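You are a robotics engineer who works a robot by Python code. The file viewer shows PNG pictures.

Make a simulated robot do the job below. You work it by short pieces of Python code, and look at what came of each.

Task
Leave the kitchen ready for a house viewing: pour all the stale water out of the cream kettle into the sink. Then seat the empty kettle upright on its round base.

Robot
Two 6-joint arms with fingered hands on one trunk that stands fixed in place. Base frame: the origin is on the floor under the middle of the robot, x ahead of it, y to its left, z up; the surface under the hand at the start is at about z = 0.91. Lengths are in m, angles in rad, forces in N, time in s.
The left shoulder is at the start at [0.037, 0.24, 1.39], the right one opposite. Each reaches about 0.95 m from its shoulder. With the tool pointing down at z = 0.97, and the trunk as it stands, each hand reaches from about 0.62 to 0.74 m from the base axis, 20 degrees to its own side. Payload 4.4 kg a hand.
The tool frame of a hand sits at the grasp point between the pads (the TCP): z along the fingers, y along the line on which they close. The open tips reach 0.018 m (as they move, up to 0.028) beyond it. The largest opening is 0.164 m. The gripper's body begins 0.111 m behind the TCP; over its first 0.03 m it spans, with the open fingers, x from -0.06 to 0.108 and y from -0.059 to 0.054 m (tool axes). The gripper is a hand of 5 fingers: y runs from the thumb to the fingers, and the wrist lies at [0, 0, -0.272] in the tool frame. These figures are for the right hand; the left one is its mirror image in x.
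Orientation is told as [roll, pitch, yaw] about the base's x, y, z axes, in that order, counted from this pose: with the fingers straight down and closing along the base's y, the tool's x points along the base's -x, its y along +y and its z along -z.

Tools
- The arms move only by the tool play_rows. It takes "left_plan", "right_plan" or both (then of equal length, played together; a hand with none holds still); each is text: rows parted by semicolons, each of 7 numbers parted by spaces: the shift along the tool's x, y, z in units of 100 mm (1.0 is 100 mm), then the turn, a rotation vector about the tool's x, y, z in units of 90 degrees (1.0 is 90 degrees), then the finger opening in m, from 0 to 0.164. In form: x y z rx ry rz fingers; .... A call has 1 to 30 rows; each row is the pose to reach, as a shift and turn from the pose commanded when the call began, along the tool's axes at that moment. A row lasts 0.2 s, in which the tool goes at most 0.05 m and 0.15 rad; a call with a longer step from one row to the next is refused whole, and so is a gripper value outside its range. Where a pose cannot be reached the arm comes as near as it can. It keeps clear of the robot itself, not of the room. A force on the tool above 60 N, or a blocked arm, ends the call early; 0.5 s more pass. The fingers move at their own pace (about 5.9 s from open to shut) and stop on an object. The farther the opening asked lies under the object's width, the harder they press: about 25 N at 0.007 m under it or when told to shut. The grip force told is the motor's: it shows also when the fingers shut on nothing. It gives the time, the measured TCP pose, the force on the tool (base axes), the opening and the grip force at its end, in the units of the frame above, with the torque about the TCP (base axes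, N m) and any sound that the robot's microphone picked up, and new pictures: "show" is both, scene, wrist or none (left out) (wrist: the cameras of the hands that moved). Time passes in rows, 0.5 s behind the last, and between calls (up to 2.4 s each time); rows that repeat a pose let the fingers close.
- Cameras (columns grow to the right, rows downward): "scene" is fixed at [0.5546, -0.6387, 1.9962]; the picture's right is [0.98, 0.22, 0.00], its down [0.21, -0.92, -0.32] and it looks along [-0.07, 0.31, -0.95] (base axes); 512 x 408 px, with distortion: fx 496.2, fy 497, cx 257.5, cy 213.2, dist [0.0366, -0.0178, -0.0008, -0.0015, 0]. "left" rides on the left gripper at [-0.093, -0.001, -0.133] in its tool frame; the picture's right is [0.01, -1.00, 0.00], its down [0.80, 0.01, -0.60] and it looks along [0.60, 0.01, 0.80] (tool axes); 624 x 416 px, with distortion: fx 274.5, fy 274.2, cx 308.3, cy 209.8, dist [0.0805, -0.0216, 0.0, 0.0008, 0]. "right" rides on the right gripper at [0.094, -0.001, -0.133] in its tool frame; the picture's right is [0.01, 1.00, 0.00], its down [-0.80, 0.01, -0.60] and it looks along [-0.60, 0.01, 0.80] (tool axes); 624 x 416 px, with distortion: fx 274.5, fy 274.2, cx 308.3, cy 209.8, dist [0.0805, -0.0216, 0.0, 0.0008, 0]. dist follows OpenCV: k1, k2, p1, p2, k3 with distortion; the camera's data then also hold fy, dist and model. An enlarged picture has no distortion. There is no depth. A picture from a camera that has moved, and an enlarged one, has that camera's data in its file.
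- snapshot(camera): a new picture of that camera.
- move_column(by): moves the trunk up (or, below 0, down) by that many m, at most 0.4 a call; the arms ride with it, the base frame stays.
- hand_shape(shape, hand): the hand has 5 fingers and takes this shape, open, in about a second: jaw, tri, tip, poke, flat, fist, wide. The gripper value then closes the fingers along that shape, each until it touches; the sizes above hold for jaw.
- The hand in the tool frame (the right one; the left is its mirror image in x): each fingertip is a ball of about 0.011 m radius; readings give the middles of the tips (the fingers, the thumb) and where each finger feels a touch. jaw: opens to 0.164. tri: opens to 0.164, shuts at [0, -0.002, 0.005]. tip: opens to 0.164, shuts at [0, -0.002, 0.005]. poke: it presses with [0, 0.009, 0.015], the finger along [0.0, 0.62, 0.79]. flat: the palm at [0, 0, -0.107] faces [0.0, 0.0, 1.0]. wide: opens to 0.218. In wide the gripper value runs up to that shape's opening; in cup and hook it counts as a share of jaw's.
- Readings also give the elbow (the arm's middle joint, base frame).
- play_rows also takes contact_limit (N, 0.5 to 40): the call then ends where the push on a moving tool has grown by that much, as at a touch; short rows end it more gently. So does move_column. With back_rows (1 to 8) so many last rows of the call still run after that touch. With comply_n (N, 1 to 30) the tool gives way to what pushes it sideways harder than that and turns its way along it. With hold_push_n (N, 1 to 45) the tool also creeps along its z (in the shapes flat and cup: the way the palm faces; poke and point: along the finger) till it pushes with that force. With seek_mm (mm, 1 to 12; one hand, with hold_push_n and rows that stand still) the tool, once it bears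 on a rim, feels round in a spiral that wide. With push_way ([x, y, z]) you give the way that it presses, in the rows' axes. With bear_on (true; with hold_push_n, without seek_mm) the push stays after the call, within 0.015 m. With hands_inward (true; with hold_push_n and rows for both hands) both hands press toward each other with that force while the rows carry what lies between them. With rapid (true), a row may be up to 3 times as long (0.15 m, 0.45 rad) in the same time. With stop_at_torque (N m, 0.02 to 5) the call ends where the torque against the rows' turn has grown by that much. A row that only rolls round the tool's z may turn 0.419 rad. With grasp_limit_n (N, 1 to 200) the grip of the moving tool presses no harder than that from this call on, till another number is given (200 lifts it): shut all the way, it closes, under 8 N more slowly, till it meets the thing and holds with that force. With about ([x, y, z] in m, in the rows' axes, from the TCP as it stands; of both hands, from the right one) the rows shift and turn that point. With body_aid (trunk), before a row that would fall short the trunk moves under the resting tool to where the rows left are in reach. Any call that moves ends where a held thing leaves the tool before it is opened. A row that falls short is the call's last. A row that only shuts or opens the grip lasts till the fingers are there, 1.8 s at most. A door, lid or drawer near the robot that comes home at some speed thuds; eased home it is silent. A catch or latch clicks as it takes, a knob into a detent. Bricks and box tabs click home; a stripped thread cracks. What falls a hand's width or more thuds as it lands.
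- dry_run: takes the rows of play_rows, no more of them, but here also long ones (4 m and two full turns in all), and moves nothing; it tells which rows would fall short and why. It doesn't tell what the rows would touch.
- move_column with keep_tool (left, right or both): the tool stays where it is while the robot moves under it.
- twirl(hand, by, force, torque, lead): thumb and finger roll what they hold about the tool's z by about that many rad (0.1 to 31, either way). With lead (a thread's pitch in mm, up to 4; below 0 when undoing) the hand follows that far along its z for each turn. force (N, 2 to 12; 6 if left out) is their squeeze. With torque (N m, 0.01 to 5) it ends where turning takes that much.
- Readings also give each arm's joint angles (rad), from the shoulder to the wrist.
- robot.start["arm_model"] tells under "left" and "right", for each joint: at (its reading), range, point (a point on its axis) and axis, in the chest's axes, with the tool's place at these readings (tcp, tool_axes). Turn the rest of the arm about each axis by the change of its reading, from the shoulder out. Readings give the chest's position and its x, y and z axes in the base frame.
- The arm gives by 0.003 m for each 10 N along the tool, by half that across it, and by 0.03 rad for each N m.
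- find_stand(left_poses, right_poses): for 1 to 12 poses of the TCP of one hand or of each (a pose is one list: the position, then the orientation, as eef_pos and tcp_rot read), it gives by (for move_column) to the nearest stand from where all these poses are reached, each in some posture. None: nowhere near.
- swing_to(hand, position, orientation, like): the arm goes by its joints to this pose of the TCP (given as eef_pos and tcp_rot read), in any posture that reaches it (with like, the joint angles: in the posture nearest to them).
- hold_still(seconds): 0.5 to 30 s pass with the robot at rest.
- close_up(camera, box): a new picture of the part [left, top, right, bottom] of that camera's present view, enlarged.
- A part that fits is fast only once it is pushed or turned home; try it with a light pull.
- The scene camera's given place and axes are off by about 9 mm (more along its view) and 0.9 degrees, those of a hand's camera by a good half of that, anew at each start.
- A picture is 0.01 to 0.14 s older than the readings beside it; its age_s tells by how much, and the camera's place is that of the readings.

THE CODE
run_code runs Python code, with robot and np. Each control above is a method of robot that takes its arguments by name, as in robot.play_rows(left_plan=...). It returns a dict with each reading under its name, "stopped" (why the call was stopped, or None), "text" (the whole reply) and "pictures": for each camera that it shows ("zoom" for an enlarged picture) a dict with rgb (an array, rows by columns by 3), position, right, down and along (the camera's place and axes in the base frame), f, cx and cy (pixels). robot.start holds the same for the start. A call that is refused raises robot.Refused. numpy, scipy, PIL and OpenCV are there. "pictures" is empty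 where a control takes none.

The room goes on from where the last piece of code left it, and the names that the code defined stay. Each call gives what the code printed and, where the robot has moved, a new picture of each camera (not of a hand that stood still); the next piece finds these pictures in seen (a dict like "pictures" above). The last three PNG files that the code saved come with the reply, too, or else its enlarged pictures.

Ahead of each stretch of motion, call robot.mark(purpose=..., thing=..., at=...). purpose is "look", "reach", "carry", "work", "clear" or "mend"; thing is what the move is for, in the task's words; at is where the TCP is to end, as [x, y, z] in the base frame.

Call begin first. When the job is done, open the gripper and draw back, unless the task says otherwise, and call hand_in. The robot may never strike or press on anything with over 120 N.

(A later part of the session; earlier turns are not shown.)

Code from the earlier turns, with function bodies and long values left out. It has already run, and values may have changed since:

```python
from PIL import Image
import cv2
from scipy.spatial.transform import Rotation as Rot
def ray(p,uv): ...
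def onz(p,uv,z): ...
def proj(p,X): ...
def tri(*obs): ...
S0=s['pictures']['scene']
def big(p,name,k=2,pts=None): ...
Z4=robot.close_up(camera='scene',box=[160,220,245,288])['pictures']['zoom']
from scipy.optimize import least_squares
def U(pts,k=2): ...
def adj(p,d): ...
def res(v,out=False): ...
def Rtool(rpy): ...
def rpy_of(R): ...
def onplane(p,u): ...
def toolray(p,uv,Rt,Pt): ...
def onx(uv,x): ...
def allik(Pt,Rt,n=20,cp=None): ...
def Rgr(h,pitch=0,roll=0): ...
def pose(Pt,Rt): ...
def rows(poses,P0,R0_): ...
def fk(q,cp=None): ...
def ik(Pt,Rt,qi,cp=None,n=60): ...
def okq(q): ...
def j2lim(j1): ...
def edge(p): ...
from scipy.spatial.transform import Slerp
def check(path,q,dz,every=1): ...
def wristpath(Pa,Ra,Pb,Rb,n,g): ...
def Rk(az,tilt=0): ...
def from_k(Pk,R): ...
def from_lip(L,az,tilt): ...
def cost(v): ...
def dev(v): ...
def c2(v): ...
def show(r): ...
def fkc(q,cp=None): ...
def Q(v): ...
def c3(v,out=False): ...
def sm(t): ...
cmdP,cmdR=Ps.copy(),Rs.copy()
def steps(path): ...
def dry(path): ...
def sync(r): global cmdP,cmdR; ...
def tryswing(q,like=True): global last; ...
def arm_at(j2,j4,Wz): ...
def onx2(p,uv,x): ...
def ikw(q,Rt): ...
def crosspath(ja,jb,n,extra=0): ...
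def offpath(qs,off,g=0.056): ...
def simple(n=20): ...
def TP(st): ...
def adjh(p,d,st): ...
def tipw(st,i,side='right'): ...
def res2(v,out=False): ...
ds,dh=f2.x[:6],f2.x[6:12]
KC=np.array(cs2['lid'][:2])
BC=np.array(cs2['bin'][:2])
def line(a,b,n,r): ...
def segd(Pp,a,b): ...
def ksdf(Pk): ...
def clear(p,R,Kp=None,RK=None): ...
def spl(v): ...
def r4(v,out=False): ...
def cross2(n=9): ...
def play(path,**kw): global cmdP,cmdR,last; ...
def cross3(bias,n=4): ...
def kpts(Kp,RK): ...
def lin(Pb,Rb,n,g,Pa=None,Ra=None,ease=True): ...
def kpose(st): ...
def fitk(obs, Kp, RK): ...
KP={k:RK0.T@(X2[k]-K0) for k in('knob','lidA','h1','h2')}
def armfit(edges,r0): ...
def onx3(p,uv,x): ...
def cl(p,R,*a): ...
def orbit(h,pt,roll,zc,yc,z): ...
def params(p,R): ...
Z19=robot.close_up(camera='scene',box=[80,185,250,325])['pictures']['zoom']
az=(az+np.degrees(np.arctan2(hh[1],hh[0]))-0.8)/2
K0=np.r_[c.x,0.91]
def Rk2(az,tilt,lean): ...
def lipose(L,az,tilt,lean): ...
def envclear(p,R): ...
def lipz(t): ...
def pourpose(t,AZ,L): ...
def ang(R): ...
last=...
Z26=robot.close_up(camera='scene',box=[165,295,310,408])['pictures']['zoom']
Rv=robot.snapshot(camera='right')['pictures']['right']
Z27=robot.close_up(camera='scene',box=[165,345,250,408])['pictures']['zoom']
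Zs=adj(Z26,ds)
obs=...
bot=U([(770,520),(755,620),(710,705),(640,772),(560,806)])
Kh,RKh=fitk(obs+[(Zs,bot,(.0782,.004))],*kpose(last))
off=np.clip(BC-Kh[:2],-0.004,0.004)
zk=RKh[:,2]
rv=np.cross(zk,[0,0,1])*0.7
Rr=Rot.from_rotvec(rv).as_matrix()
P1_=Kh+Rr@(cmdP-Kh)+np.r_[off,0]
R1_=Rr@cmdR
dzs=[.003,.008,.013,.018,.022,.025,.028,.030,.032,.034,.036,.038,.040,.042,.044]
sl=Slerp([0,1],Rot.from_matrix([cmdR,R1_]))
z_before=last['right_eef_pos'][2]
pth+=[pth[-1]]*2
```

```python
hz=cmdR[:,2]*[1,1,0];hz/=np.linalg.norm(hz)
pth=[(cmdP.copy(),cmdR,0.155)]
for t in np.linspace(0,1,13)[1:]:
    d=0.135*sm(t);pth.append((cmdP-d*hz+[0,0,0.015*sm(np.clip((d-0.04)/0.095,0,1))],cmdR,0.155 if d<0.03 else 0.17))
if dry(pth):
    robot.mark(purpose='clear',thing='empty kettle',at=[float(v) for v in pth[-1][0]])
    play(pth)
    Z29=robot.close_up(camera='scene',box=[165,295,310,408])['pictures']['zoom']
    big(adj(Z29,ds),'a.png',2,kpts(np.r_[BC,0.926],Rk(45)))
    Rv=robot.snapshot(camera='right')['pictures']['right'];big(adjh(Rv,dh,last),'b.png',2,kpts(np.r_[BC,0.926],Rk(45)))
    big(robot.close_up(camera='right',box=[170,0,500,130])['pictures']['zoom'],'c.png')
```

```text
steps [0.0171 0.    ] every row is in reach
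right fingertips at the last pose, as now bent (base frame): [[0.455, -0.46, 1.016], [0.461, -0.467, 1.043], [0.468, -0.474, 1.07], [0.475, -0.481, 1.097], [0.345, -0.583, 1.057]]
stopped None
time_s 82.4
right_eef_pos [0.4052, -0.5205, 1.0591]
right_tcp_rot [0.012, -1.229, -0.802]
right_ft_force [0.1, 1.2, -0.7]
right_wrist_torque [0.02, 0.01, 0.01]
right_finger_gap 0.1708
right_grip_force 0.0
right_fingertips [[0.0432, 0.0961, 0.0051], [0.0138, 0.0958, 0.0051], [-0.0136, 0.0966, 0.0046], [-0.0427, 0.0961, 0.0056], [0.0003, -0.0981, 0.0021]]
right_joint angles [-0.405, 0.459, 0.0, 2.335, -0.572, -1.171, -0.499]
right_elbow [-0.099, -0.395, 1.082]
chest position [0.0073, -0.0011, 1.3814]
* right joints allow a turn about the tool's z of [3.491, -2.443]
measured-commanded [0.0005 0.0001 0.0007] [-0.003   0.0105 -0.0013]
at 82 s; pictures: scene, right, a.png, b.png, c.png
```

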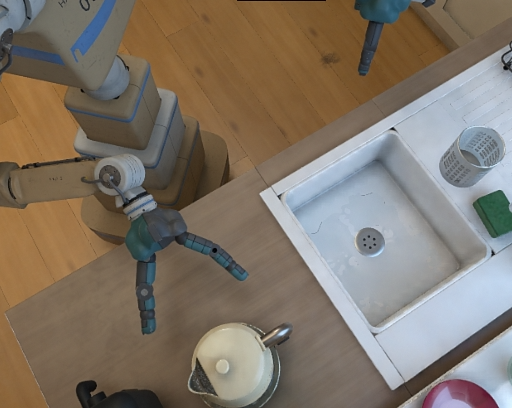

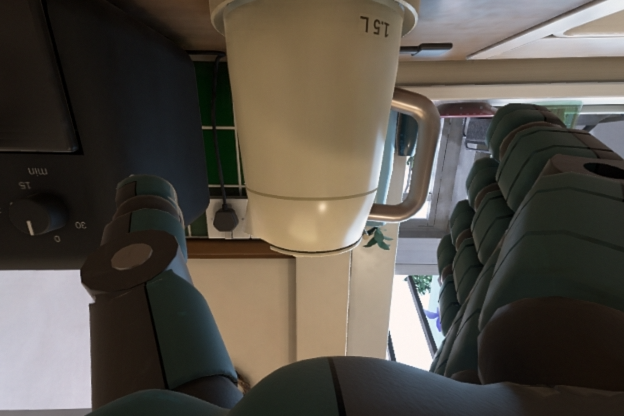

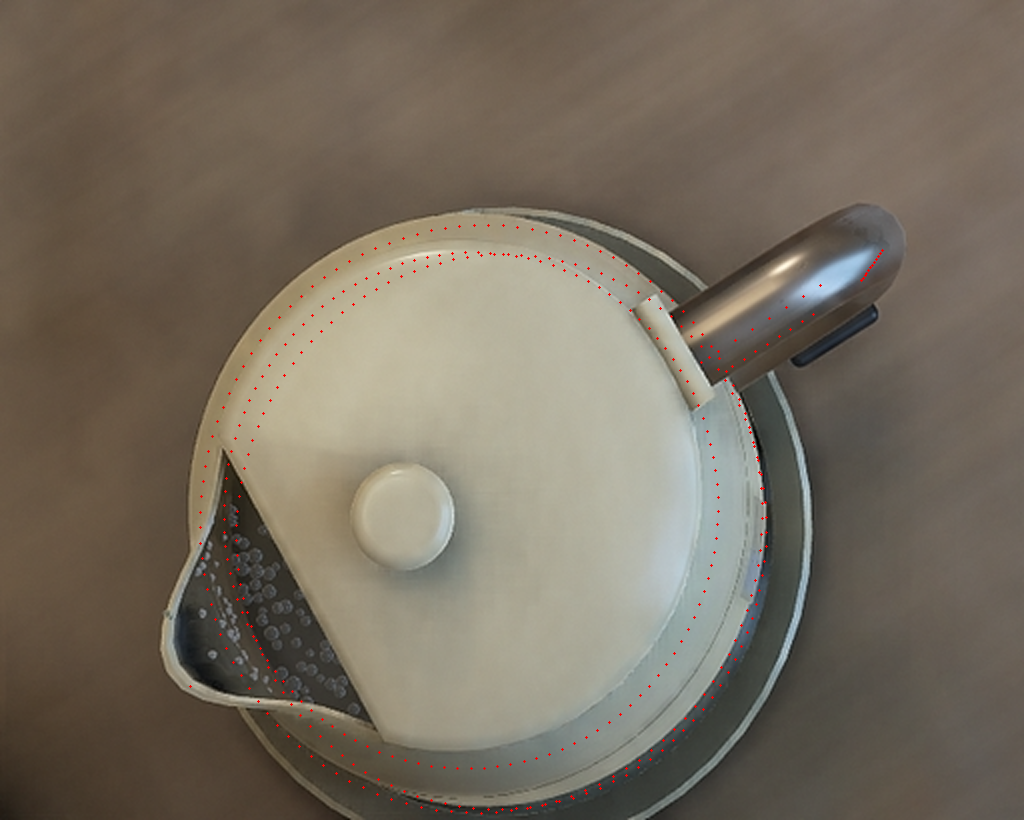

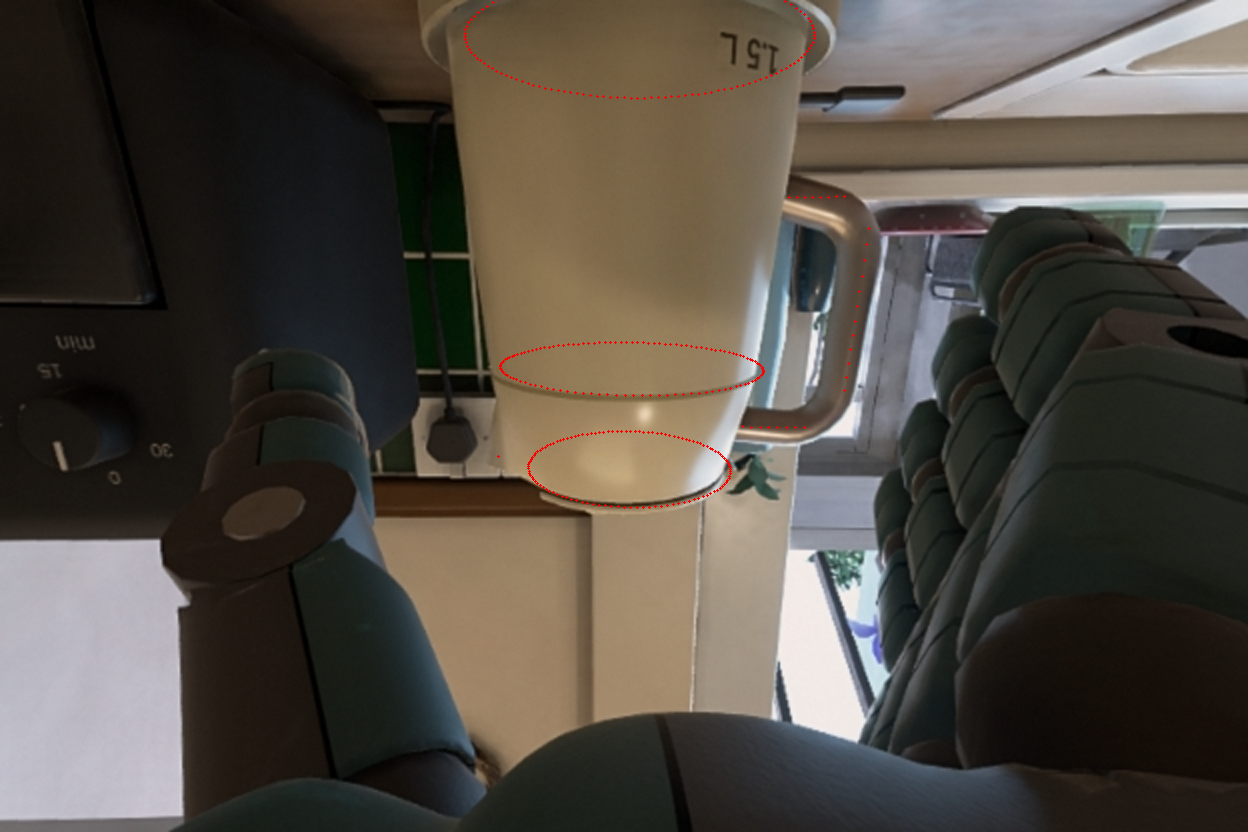

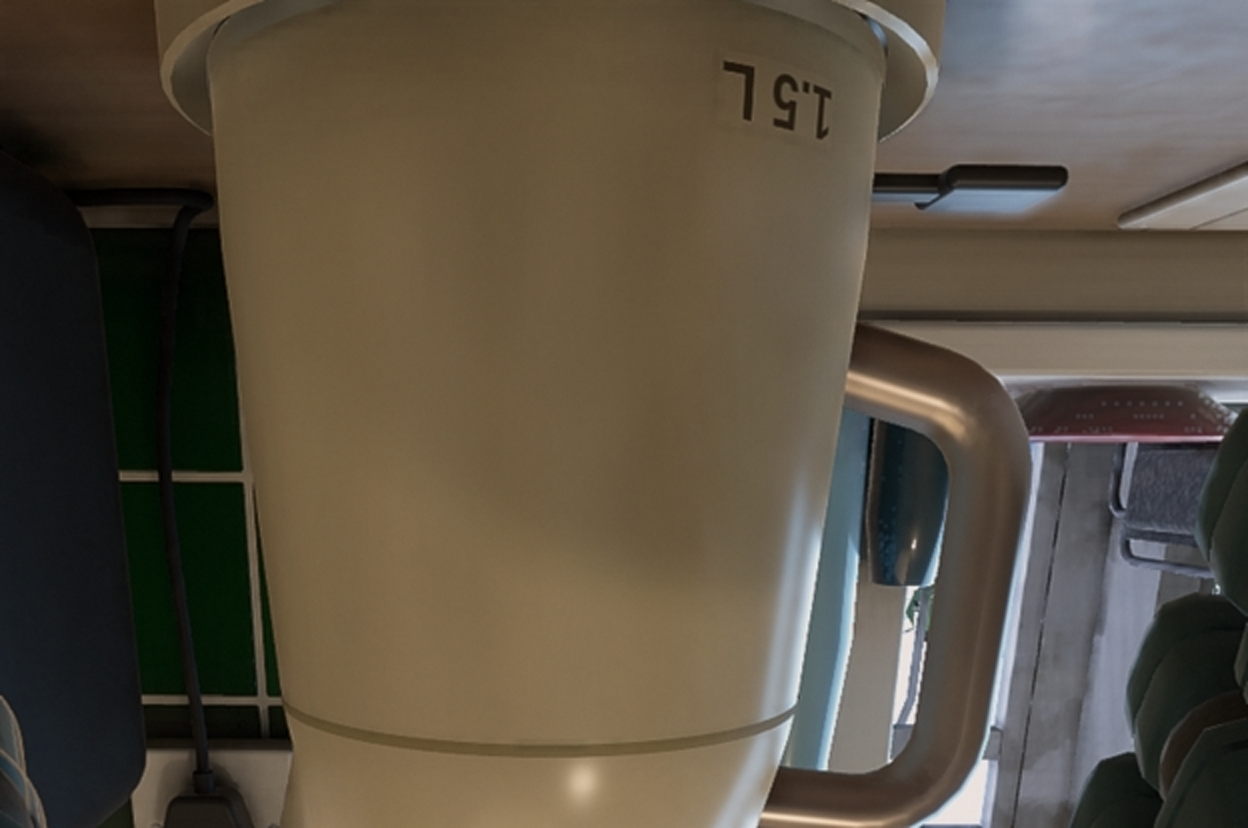

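```python
Zs=adj(Z29,ds);Hh=adjh(Rv,dh,last)
lidp=U([(262,338),(340,266),(450,240),(550,257),(625,308),(700,490),(675,605),(595,703),(480,750),(425,749)]);seamp=U([(405,793),(480,799),(580,777),(675,703),(730,600),(746,490)])
for pts,z,r_ in((lidp,1.136,.0586),(seamp,1.0763,.0712)):
    c=least_squares(lambda c:[np.linalg.norm(onz(Zs,u,z)[:2]-c[:2])-c[2] for u in pts],np.r_[BC,r_]);print(c.x[:2]-BC,c.x[2])
obs=[(Zs,lidp,(.0586,.21)),(Zs,seamp,(.0712,.1503)),(Zs,U((402,516)),KP['knob']),(Zs,U((385,743)),KP['lidA']),(Zs,U((219,438)),KP['lidB']),(Hh,U([(505,379),(560,393),(625,397),(700,393),(750,381)]),(.0712,.1503)),(Zs,U([(770,520),(752,625),(705,712),(635,773),(560,803)]),(.0775,.004))]
Kf,RKf=fitk(obs,np.r_[BC,0.926],Rk(45));print(Kf,Kf[:2]-BC,RKf[:,2],np.degrees(np.arccos(RKf[2,2])))
Sn=robot.snapshot(camera='scene')['pictures']['scene']
Image.fromarray(cv2.resize(np.hstack([S0['rgb'],Sn['rgb']]),None,fx=1.8,fy=1.8,interpolation=cv2.INTER_CUBIC)).save('a.png')
big(robot.close_up(camera='scene',box=[250,110,512,400])['pictures']['zoom'],'b.png')
big(robot.close_up(camera='right',box=[200,0,430,70])['pictures']['zoom'],'c.png')
```

```text
[-0.0048  0.0025] 0.05846799758435142
[-0.0025  0.0005] 0.06943754399063429
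rms mm 0.68
[ 0.5116 -0.6238  0.9275] [ 0.0003 -0.0007] [-0.0253  0.015   0.9996] 1.6874912676345504
at 82 s; pictures: a.png, b.png, c.png
```

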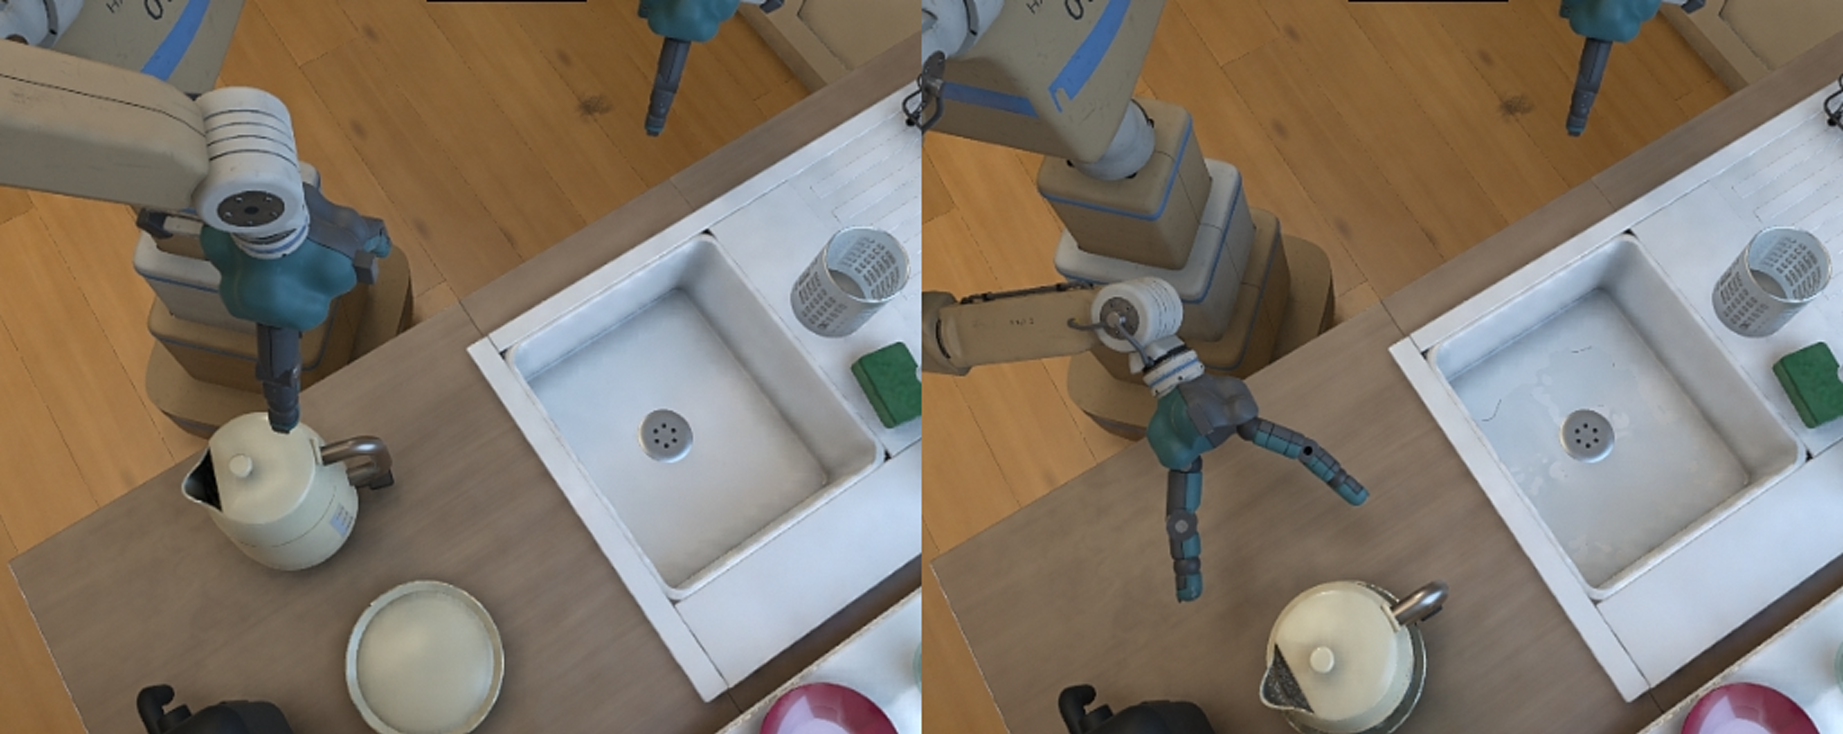

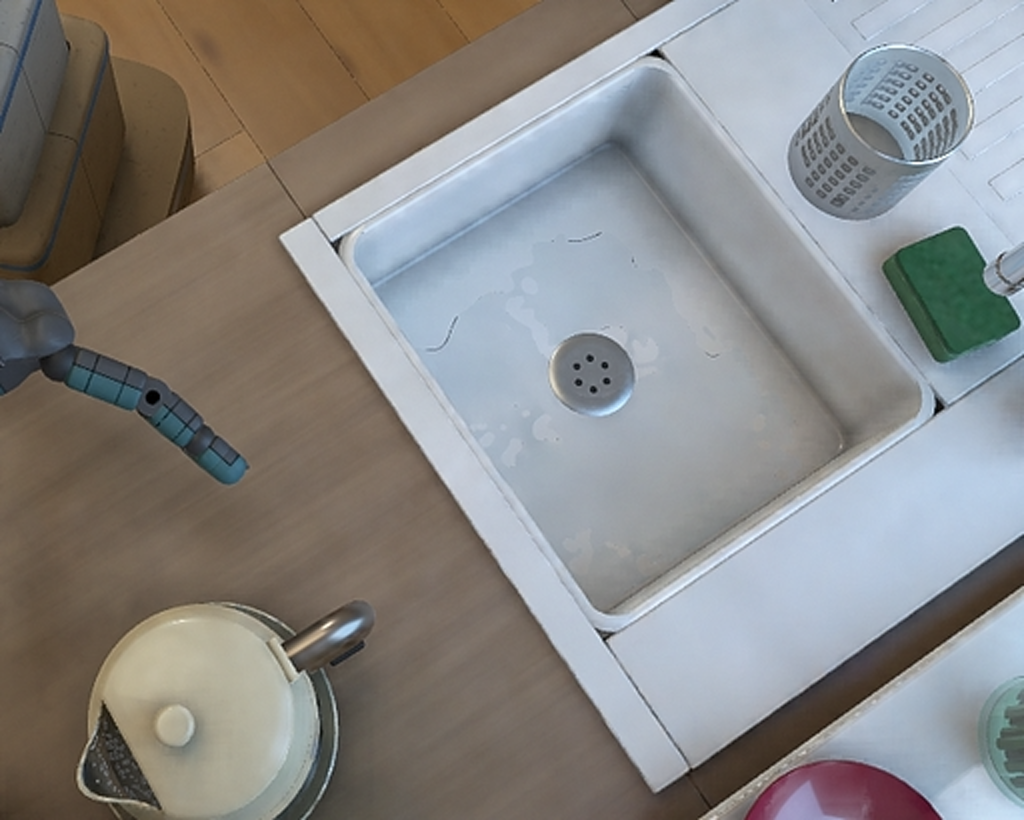

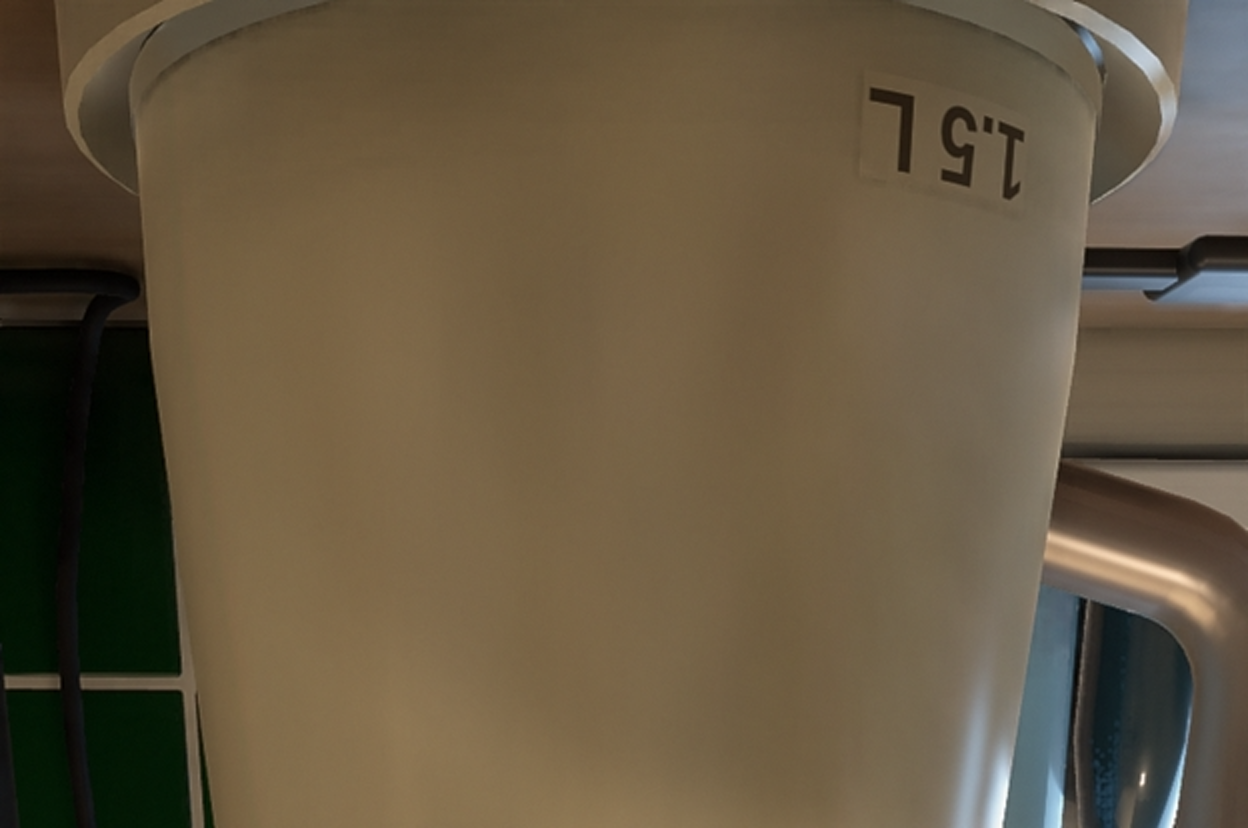

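```python
def tok(Xw,Kp,az): return Rk(az).T@(Xw-Kp)
# lever height from the side view
o,d=ray(Hh,U((875,99)));n=Rk(45)[:,1];print('lever z',(o+d*((np.r_[BC,0]+0.005*n-o)@n/(d@n)))[2])
o,d=ray(Hh,U((800,197)));print('lower arm z',(o+d*((np.r_[BC,0]+0.005*n-o)@n/(d@n)))[2])
o,d=ray(Hh,U((770,428)));print('upper arm z',(o+d*((np.r_[BC,0]+0.005*n-o)@n/(d@n)))[2])
for h in(0.018,0.025):
    print(h,'start',[tok(onz(adj(Z4,ds),U(u),0.91+h),np.r_[KC,0.91],28.3) for u in((700,595),(566,632))],'turned',[tok(onz(adj(Z19,ds),U(u),0.91+h),K0,az) for u in((838,453),(777,485))])
    print('  now',[tok(onz(Zs,U(u),0.926+h),np.r_[BC,0.926],45) for u in((876,321),(799,367))])
print('lid centre',tok(np.r_[BC+[-0.0048,0.0025],0],np.r_[BC,0],45))
Kf,RKf=fitk([obs[0]]+obs[2:6]+[(Zs,U((647,301)),KP['h1']),(Zs,U((704,402)),KP['h2'])]+[(Zs,U(u),tok(onz(adj(Z4,ds),U(w),0.935),np.r_[KC,0.91],28.3)) for u,w in(((876,321),(700,595)),((799,367),(566,632)))],np.r_[BC,0.926],Rk(45));print(Kf,Kf[:2]-BC,RKf[:,2],np.degrees(np.arccos(RKf[2,2])))
big(robot.close_up(camera='scene',box=[205,338,295,408])['pictures']['zoom'],'a.png')
big(robot.close_up(camera='right',box=[190,0,294,69])['pictures']['zoom'],'b.png')
big(robot.close_up(camera='right',box=[355,0,459,69])['pictures']['zoom'],'c.png')
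```

```text
lever z 0.9501953714321603
lower arm z 0.9915625886965188
upper arm z 1.1121506078349506
0.018 start [array([ 0.1242, -0.0102,  0.018 ]), array([ 0.099 , -0.0105,  0.018 ])] turned [array([ 0.1246, -0.0109,  0.018 ]), array([ 0.0988, -0.0108,  0.018 ])]
  now [array([ 0.1235, -0.0096,  0.018 ]), array([ 0.0972, -0.0087,  0.018 ])]
0.025 start [array([ 0.1243, -0.0118,  0.025 ]), array([ 0.0992, -0.0121,  0.025 ])] turned [array([ 0.1243, -0.0126,  0.025 ]), array([ 0.0986, -0.0125,  0.025 ])]
  now [array([ 0.1228, -0.0098,  0.025 ]), array([ 0.0967, -0.0089,  0.025 ])]
lid centre [-0.0016  0.0052  0.    ]
rms mm 0.53
[ 0.5069 -0.6217  0.9258] [-0.0044  0.0014] [-0.0003  0.0042  1.    ] 0.24060190697476863
at 82 s; pictures: a.png, b.png, c.png
```

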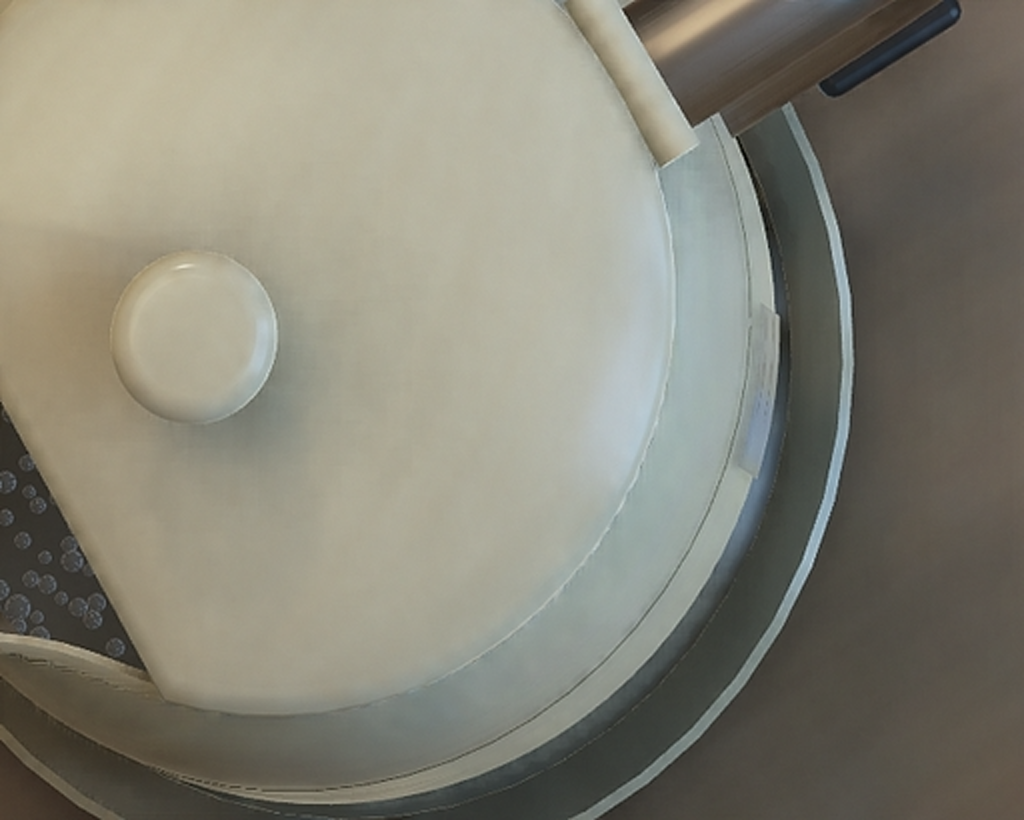

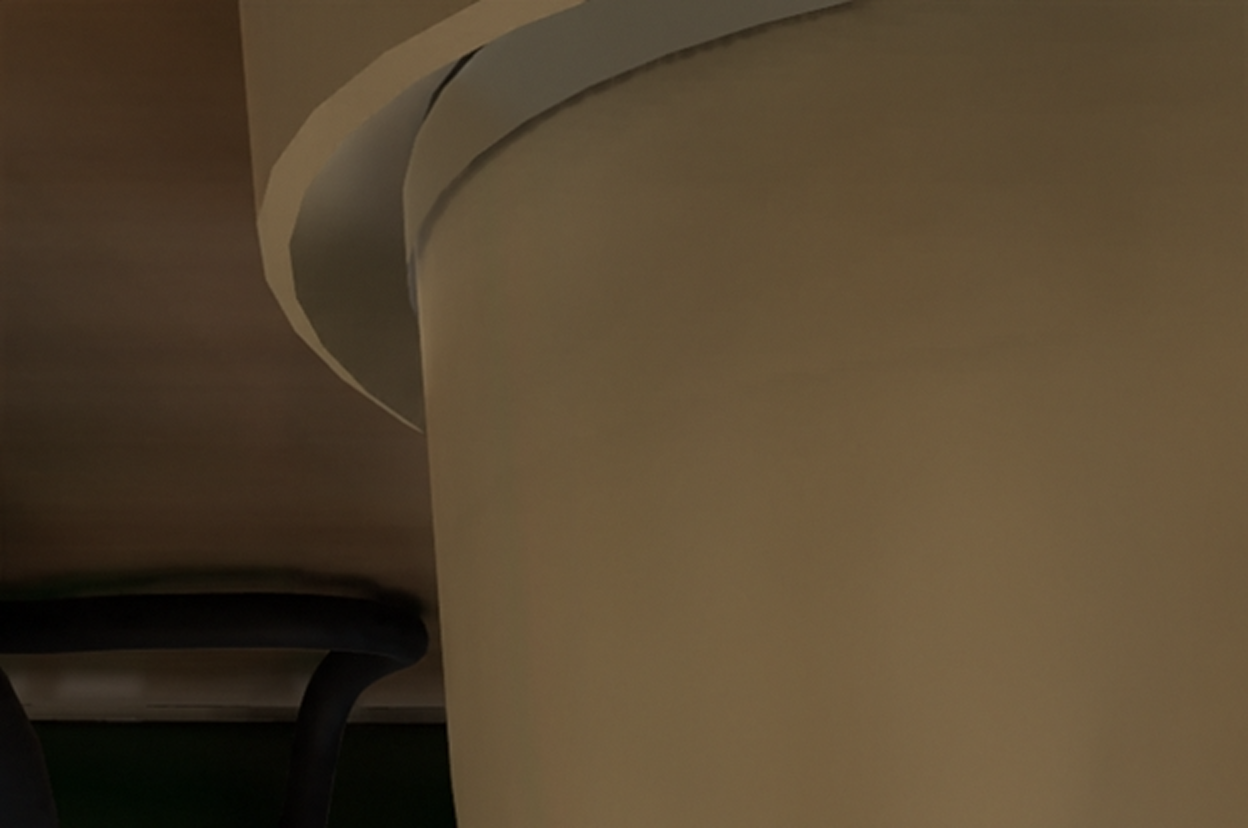

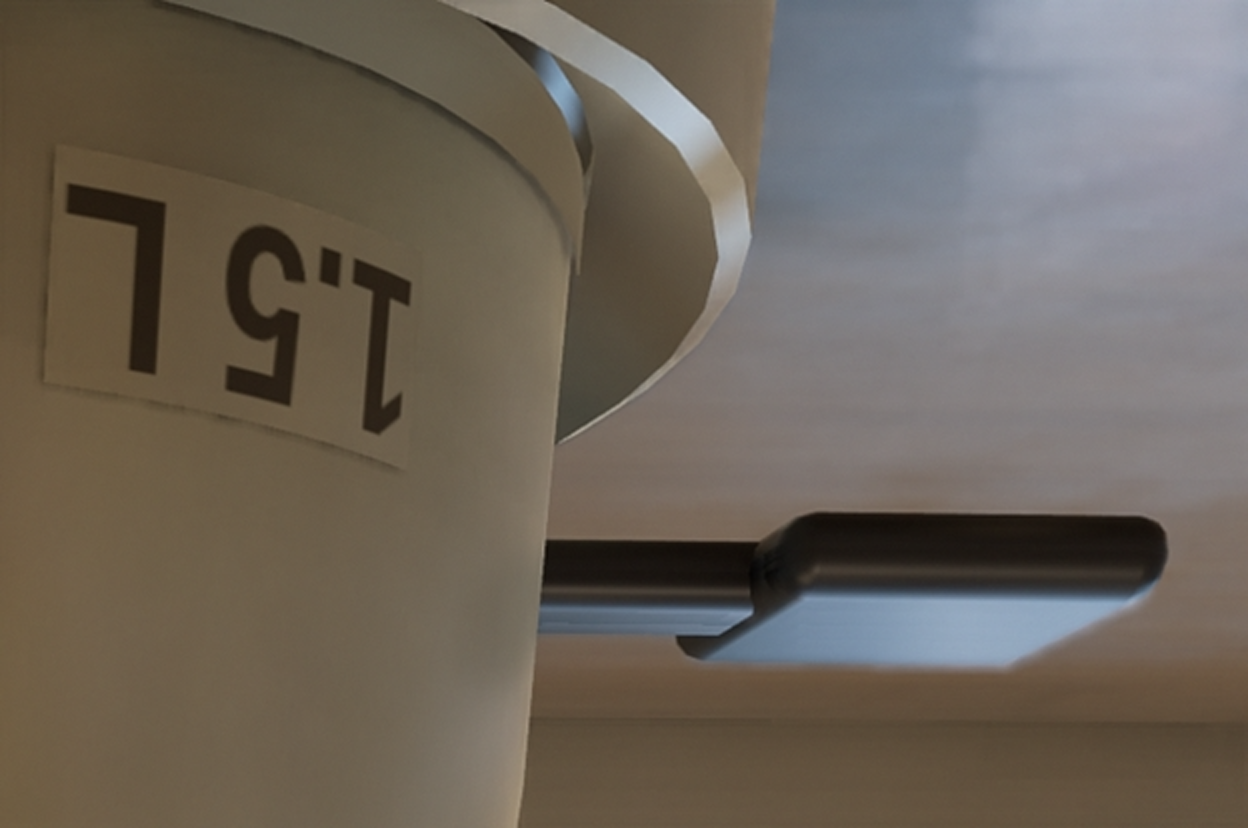

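Request:
hand_in()

```text
Handed in.
```

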